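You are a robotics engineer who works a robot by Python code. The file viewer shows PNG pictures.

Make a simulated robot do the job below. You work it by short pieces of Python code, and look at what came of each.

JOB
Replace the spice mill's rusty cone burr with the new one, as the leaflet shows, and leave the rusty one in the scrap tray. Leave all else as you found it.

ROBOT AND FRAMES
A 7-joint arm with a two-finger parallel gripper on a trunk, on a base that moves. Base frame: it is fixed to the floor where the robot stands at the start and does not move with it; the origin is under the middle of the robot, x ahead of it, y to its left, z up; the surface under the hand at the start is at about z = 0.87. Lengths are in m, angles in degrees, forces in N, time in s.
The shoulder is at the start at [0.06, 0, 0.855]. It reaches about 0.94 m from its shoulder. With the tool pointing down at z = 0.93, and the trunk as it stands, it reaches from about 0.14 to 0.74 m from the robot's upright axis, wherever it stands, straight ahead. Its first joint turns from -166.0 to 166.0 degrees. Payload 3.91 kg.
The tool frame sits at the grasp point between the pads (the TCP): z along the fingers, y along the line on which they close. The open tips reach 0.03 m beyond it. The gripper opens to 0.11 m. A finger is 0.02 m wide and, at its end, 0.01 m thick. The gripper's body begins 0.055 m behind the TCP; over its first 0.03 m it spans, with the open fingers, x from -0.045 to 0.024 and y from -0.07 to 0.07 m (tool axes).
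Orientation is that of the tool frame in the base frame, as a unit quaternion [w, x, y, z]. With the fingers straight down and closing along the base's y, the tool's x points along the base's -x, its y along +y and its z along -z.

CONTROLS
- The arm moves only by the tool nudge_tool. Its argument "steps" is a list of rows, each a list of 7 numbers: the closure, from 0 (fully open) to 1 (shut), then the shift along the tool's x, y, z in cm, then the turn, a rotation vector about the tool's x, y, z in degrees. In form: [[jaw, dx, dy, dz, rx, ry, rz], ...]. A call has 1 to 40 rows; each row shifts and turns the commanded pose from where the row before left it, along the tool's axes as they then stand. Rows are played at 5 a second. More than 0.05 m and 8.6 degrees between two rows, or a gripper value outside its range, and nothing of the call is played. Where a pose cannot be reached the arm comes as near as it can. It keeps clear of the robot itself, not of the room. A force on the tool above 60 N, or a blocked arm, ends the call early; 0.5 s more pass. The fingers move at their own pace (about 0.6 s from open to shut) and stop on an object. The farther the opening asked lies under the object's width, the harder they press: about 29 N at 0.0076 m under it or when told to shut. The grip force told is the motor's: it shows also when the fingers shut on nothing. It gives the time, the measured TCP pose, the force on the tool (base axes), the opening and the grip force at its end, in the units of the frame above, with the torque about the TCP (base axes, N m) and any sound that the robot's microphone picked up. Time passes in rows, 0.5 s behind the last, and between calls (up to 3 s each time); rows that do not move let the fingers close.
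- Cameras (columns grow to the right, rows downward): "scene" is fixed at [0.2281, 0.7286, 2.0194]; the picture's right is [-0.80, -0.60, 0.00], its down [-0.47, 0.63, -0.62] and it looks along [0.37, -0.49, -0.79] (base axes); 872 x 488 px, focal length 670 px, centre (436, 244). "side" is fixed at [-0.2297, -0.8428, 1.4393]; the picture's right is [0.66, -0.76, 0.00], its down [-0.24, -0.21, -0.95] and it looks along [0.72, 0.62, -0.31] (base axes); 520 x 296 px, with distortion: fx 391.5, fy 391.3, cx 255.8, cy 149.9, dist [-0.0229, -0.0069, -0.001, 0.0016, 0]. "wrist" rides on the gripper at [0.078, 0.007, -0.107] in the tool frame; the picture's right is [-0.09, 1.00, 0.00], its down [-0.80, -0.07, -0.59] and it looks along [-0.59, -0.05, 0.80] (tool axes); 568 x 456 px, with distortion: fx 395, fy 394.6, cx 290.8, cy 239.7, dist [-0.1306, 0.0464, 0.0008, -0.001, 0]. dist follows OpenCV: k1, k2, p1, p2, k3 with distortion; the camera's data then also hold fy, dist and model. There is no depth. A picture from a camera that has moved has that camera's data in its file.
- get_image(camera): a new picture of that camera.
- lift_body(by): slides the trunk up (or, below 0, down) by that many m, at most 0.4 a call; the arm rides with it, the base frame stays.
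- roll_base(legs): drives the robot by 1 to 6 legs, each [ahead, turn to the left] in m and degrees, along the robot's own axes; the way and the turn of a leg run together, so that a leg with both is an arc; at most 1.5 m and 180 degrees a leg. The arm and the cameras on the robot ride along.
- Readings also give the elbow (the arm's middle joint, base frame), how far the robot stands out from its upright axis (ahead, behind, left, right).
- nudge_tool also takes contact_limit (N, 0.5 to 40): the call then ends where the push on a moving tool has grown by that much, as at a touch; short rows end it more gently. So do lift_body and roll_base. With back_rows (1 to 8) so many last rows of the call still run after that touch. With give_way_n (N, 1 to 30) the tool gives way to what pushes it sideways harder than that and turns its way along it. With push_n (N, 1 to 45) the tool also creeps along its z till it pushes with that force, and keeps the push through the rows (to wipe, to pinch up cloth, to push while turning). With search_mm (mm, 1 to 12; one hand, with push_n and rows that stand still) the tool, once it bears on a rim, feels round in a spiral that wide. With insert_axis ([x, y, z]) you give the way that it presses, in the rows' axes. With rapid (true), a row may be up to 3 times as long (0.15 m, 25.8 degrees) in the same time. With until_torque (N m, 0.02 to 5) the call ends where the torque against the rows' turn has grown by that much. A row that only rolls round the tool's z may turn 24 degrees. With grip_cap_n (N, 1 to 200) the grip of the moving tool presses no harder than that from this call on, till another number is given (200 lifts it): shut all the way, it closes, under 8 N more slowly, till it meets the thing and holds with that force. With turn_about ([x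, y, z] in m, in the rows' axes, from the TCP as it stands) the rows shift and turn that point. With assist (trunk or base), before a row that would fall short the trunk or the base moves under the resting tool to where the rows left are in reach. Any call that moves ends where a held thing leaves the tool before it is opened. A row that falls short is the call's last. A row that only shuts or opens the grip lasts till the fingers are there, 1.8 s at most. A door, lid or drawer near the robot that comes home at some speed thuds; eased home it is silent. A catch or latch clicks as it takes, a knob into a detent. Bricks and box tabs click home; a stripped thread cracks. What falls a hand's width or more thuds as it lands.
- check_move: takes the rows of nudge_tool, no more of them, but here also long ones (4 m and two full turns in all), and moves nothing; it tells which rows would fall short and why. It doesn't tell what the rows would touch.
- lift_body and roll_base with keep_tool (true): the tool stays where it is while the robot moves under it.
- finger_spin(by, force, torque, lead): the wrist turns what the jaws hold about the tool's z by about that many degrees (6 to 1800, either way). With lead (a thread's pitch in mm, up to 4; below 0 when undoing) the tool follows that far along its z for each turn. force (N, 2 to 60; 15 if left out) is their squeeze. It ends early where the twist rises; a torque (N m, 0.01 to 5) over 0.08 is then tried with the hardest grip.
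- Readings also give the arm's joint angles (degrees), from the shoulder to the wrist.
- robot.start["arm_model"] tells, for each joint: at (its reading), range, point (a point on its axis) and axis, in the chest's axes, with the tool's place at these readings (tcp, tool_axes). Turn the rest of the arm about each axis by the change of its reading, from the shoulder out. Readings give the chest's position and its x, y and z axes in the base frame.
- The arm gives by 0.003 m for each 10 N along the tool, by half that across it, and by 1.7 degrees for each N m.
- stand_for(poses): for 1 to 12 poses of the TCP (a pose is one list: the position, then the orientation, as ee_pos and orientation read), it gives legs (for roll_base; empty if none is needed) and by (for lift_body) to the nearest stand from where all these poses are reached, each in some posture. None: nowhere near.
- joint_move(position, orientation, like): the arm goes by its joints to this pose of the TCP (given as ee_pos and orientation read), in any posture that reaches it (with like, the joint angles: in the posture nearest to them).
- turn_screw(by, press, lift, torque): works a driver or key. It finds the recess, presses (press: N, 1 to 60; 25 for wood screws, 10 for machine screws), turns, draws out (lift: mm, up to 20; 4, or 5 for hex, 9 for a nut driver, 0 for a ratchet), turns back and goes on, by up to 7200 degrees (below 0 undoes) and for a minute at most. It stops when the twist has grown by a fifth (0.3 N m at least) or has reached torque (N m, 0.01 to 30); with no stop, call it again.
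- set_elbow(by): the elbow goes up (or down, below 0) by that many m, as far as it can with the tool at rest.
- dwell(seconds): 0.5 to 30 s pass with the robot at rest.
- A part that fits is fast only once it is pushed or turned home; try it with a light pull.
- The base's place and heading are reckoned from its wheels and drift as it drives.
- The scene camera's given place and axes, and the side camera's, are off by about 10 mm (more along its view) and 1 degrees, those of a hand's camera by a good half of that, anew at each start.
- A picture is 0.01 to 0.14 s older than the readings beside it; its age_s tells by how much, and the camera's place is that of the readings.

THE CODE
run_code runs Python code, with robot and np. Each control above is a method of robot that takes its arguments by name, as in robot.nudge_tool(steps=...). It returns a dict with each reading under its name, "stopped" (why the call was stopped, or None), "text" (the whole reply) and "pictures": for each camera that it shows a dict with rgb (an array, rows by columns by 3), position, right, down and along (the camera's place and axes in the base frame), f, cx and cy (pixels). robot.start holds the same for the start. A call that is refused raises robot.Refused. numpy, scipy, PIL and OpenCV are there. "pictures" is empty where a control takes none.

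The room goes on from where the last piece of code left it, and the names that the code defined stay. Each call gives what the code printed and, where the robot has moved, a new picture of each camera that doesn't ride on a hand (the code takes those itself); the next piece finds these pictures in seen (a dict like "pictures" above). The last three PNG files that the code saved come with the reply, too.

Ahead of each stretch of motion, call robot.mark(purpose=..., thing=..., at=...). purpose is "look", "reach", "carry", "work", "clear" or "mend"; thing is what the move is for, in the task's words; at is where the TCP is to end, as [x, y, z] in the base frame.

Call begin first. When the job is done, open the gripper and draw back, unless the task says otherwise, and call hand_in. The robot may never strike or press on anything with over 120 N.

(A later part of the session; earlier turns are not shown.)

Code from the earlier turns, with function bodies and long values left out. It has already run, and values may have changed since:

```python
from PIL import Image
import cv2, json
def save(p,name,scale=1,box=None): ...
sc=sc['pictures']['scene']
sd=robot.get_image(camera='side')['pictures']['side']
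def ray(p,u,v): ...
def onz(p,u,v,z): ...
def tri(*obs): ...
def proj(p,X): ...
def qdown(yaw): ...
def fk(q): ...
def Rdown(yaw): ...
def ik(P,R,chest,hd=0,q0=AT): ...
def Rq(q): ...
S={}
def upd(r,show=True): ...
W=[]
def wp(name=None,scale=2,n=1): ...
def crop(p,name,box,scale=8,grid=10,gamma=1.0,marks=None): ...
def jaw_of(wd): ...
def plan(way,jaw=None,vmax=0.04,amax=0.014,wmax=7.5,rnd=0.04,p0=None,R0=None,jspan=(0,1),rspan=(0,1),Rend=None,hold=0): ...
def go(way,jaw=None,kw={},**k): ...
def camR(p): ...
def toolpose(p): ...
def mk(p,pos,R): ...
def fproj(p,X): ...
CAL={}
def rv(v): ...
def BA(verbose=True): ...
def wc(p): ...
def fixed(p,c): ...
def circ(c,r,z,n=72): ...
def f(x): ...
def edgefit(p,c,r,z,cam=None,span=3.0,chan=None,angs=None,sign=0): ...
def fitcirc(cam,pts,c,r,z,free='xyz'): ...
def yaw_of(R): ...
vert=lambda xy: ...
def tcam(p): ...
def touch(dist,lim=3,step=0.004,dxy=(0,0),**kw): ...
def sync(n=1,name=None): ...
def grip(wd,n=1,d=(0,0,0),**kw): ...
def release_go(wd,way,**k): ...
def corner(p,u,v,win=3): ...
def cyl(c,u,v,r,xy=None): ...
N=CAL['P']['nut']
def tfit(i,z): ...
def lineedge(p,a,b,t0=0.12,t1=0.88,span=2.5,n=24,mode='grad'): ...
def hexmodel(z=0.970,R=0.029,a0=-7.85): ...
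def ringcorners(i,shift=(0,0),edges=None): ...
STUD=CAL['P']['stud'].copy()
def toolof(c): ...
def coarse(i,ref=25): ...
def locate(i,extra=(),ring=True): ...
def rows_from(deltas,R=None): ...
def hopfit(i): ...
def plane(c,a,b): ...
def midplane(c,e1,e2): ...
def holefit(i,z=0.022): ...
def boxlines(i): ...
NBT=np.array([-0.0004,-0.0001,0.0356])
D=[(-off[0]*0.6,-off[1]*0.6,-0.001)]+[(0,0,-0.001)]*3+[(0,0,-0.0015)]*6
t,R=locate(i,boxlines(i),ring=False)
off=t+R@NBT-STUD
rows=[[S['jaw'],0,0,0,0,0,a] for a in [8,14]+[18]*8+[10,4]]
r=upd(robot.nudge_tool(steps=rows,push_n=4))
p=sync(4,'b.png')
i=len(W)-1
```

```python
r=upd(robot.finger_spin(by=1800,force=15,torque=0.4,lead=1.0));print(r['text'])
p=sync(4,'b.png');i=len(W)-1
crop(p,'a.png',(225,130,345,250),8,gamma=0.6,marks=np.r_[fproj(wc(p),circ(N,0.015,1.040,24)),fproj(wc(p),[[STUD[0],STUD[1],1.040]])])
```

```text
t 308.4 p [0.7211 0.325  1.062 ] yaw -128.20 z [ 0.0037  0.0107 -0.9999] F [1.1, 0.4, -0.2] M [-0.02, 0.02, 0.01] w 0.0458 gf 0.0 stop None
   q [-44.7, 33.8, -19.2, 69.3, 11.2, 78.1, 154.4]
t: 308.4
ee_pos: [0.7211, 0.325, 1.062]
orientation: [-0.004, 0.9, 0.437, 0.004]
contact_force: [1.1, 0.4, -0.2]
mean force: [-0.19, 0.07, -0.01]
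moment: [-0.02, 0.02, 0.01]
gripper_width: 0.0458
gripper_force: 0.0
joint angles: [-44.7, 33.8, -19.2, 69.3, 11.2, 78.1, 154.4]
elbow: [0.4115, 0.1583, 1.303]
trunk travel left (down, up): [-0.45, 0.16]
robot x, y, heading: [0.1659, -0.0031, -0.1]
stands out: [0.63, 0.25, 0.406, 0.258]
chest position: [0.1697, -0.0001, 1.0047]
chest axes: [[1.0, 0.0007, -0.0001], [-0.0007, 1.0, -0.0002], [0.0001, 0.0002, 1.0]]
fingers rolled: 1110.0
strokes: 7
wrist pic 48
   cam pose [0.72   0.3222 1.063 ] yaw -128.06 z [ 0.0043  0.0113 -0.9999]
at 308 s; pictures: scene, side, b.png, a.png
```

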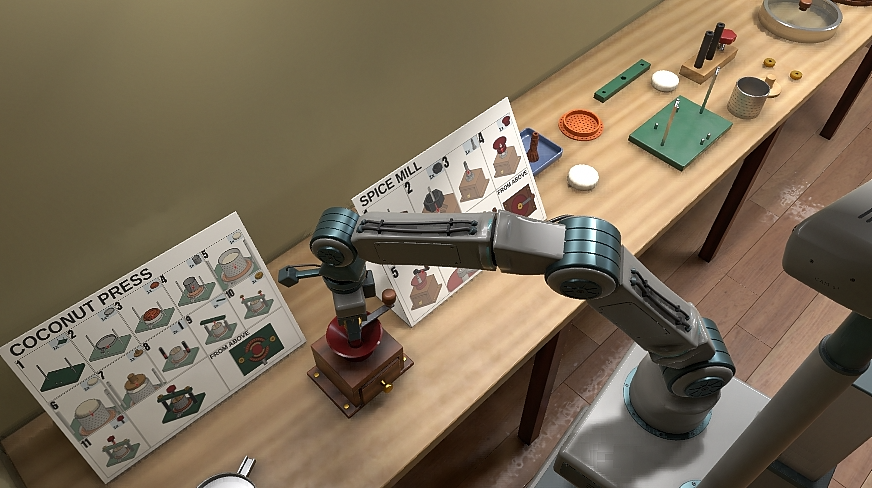

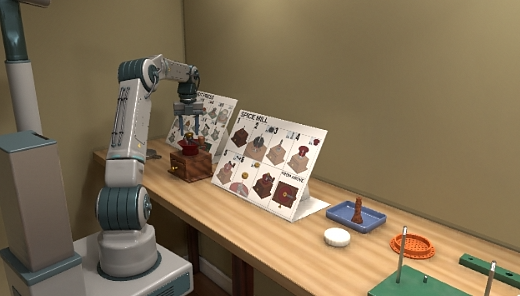

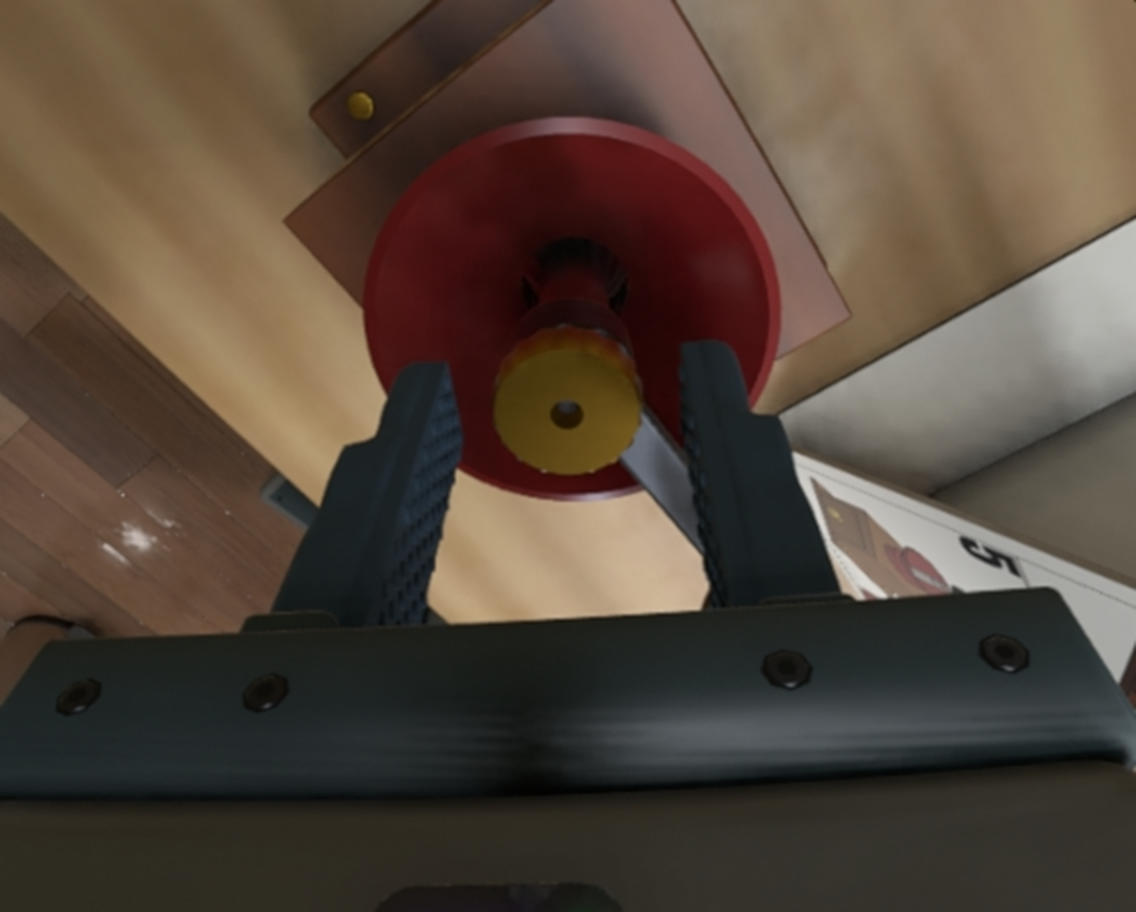

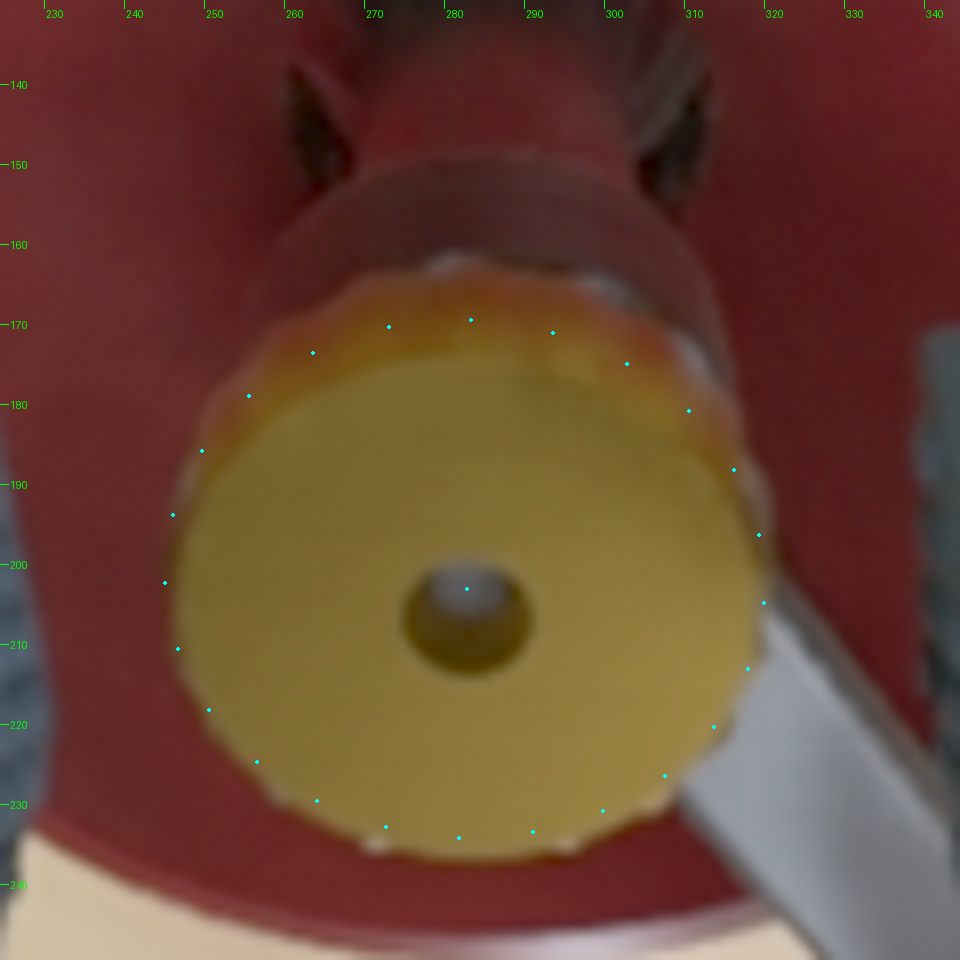

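```python
r=upd(robot.finger_spin(by=1080,force=15,torque=0.4,lead=1.0));print(r['text'])
p=sync(4,'b.png');i=len(W)-1
crop(p,'a.png',(225,130,345,250),8,gamma=0.6,marks=np.r_[fproj(wc(p),circ(N,0.015,1.040,24)),fproj(wc(p),[[STUD[0],STUD[1],1.040]])])
```

```text
t 352.6 p [0.7198 0.3233 1.0611] yaw -10.78 z [ 0.0044  0.0036 -1.    ] F [-0.4, -0.5, -0.1] M [0.02, -0.01, 0.0] w 0.0465 gf 0.1 stop the twist at the wrist rose to the torque asked for
   q [-31.6, 32.8, 3.1, 69.5, -1.7, 77.5, 45.4]
t: 352.6
ee_pos: [0.7198, 0.3233, 1.0611]
orientation: [0.002, 0.094, 0.996, 0.002]
contact_force: [-0.4, -0.5, -0.1]
mean force: [-0.07, 0.08, 0.13]
moment: [0.02, -0.01, 0.0]
gripper_width: 0.0465
gripper_force: 0.1
joint angles: [-31.6, 32.8, 3.1, 69.5, -1.7, 77.5, 45.4]
elbow: [0.4292, 0.1234, 1.3043]
trunk travel left (down, up): [-0.45, 0.16]
robot x, y, heading: [0.1659, -0.0031, -0.1]
stands out: [0.605, 0.25, 0.384, 0.258]
chest position: [0.1697, -0.0001, 1.0047]
chest axes: [[1.0, 0.0008, -0.0001], [-0.0008, 1.0, -0.0002], [0.0001, 0.0002, 1.0]]
fingers rolled: 419.0
strokes: 5
stopped: the twist at the wrist rose to the torque asked for
wrist pic 49
   cam pose [0.7203 0.3227 1.0607] yaw -10.83 z [ 0.0047  0.0039 -1.    ]
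at 353 s; pictures: scene, side, b.png, a.png
```

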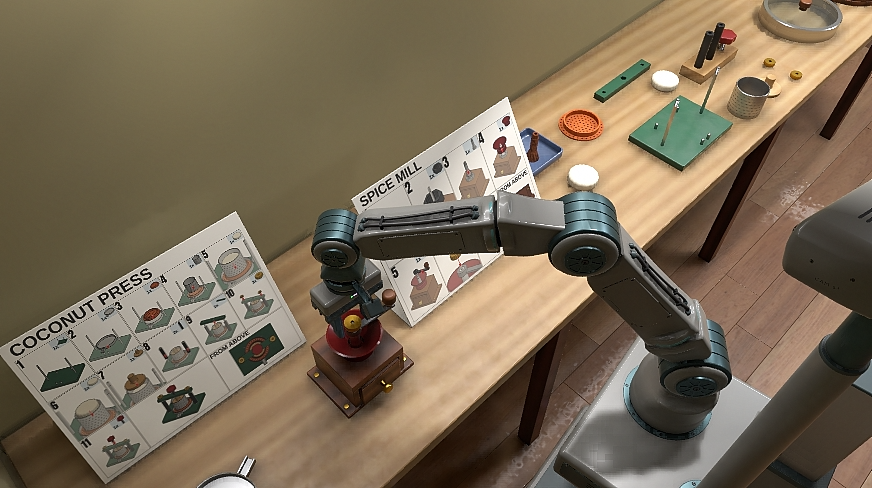

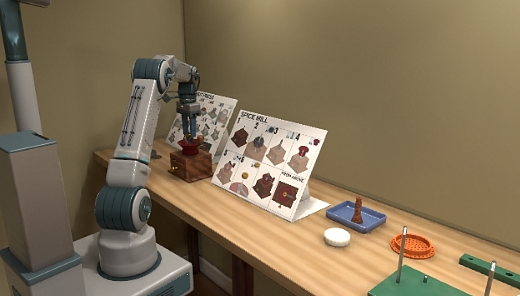

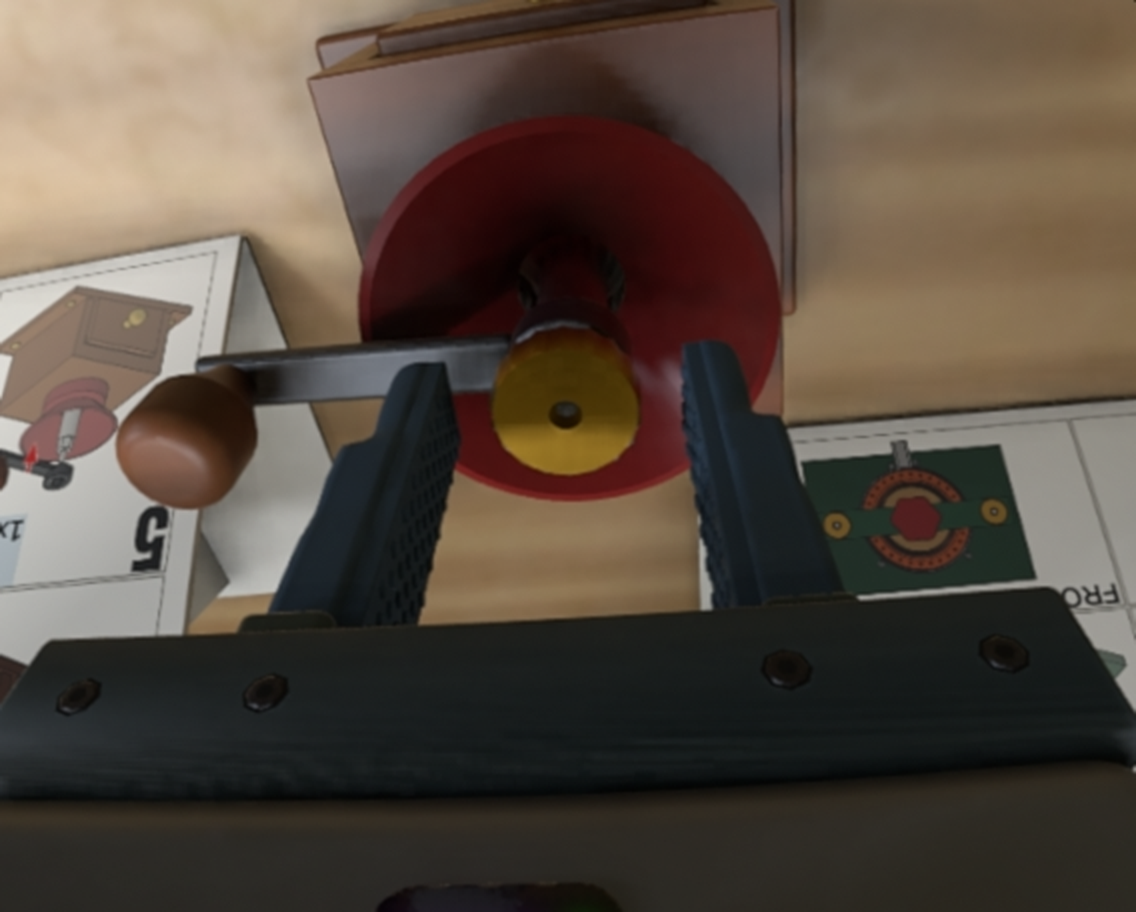

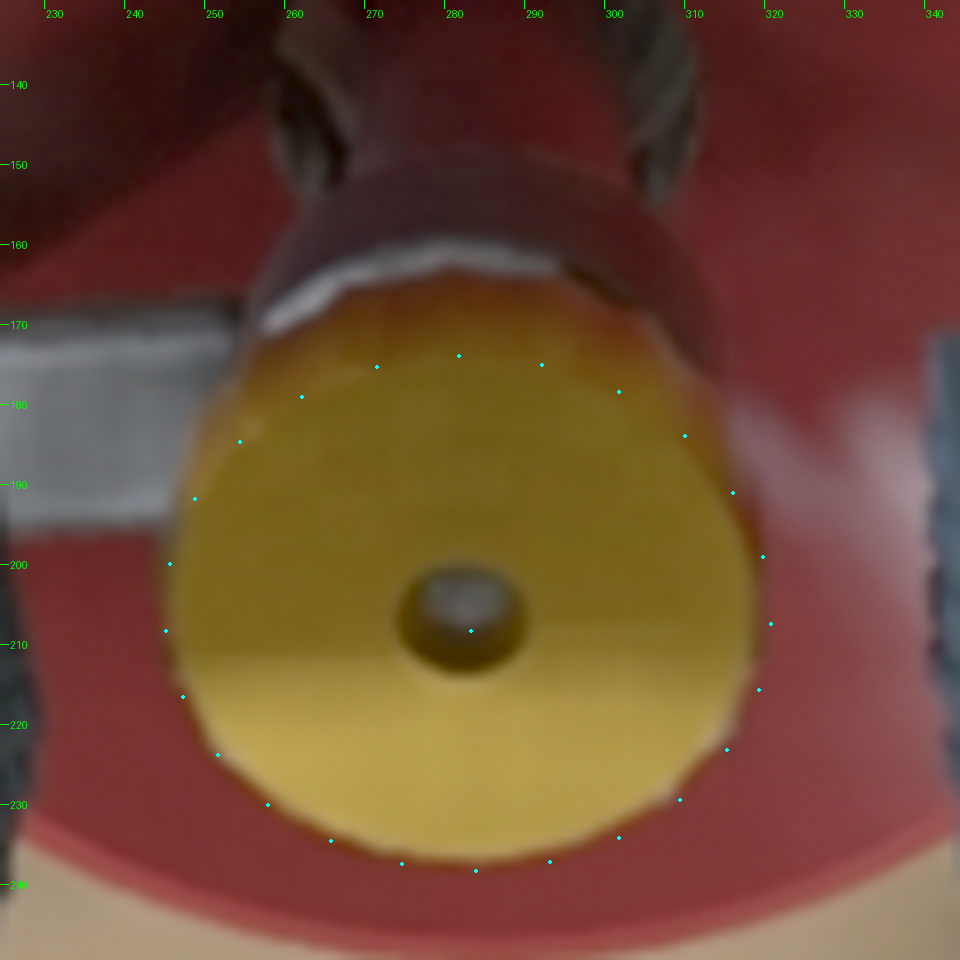

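```python
S['jaw']=jaw_of(0.0465)
robot.mark(purpose='clear',thing='spice mill',at=[0.60,0.25,1.2])
r=go([[S['p'][0],S['p'][1],1.16],[0.60,0.25,1.21]],jaw=0.0,jspan=(0.25,1),rnd=0.06,amax=0.01)
p=sync(2,'c.png')
s2=robot.get_image(camera='scene')['pictures']['scene'];d2=robot.get_image(camera='side')['pictures']['side']
a=np.concatenate([sc['rgb'][270:430,290:430],s2['rgb'][270:430,290:430]],1);Image.fromarray(a).resize((1400,800),Image.LANCZOS).save('a.png')
df=np.abs(s2['rgb'].astype(int)-sc['rgb'].astype(int)).max(2);df2=np.abs(d2['rgb'].astype(int)-sd['rgb'].astype(int)).max(2)
o=np.zeros((488+296,872),np.uint8);o[:488]=np.clip(df*3,0,255);o[488:,:520]=np.clip(df2*3,0,255);Image.fromarray(o).save('b.png')
```

```text
t 355.1 p [0.5997 0.2501 1.21  ] yaw -10.78 z [ 0.0044  0.0036 -1.    ] F [-0.1, 1.0, -0.5] M [-0.02, 0.0, 0.0] w 0.1099 gf 0.1 stop None
   q [-31.0, 9.1, 3.5, 80.3, -0.5, 90.3, 45.2]
   rows 10 err mm [-0.3  0.1  0. ]
wrist pic 50
   cam pose [0.6012 0.2484 1.2104] yaw -10.74 z [ 0.0038  0.0012 -1.    ]
at 355 s; pictures: scene, side, c.png, a.png, b.png
```

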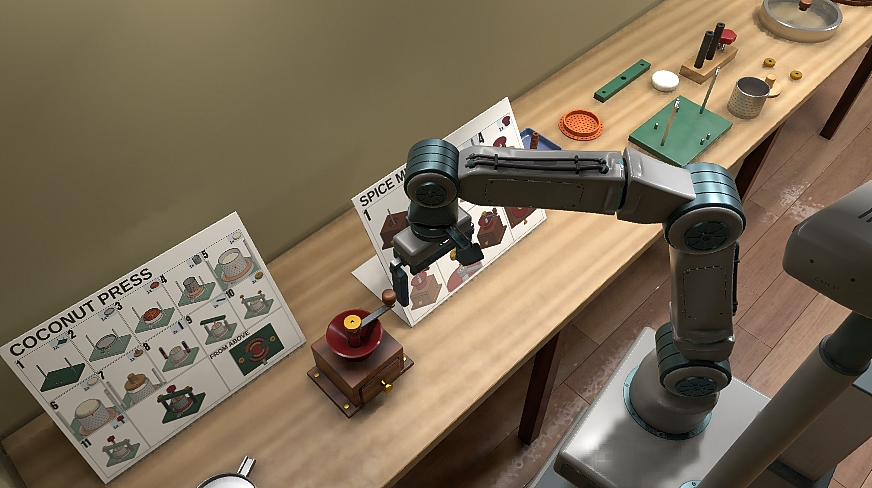

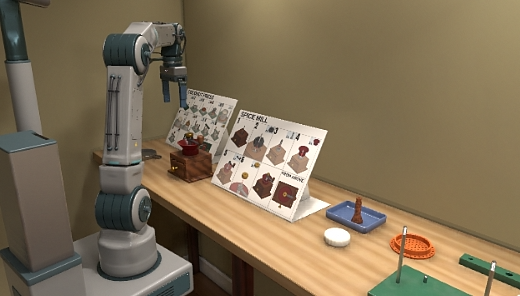

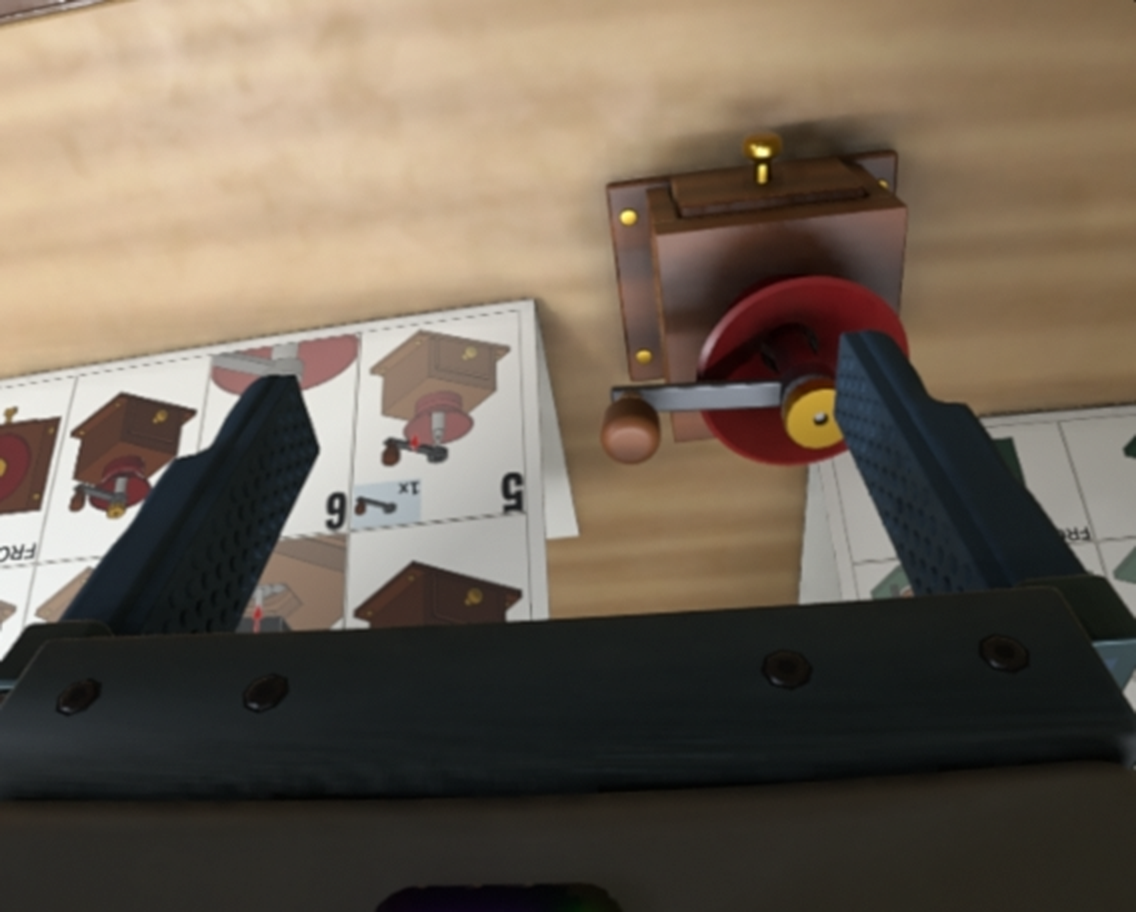

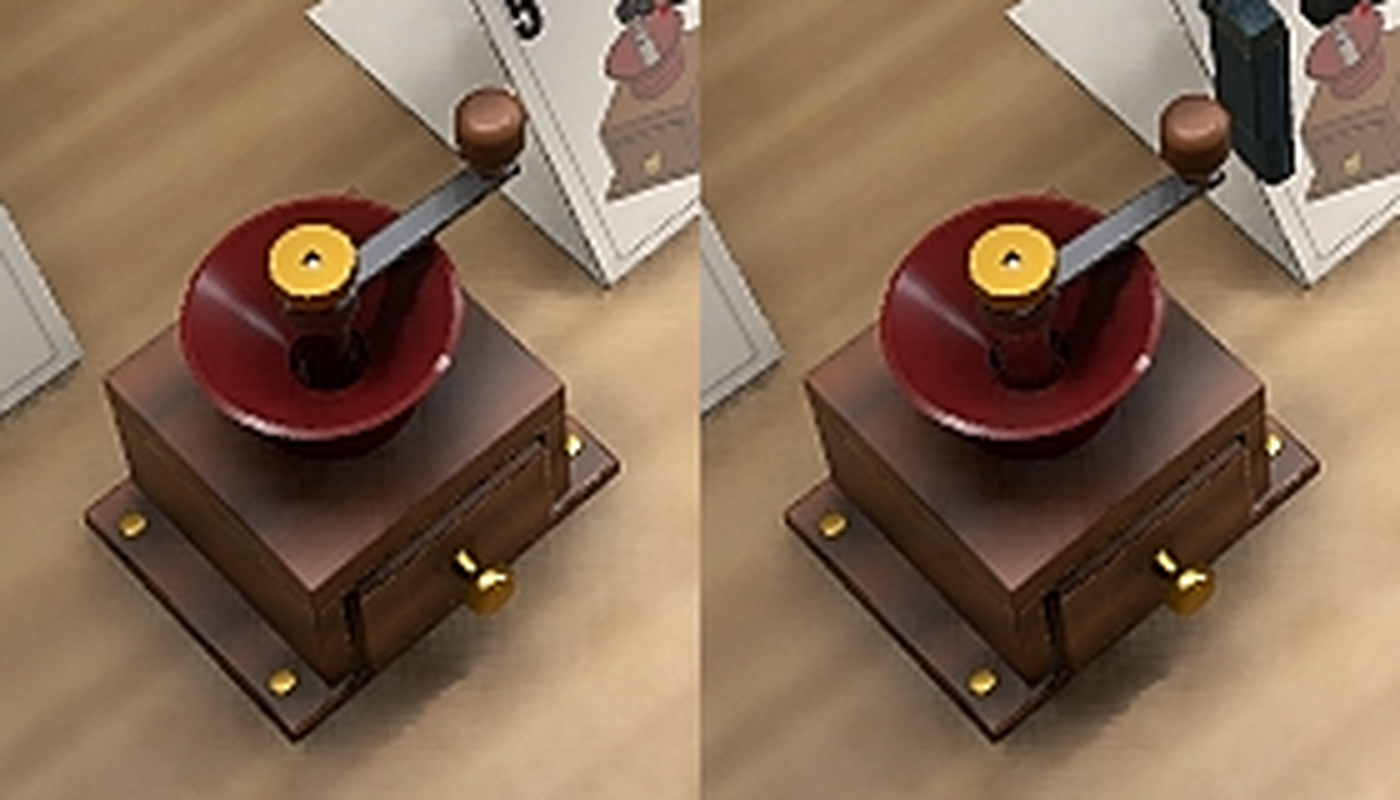

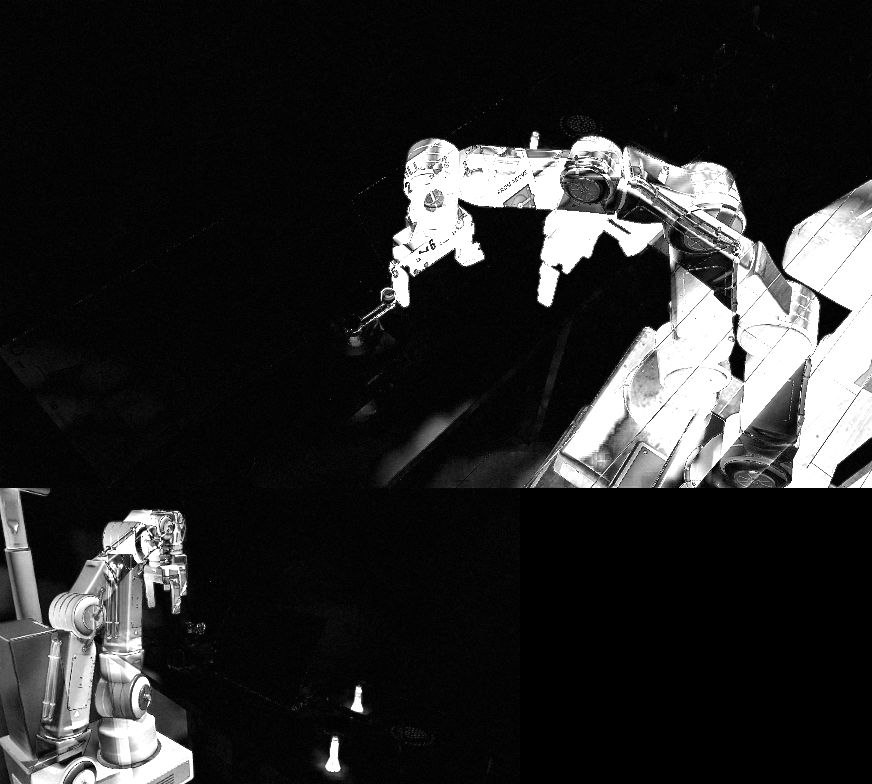

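Request:
hand_in()

```text
Handed in.
```

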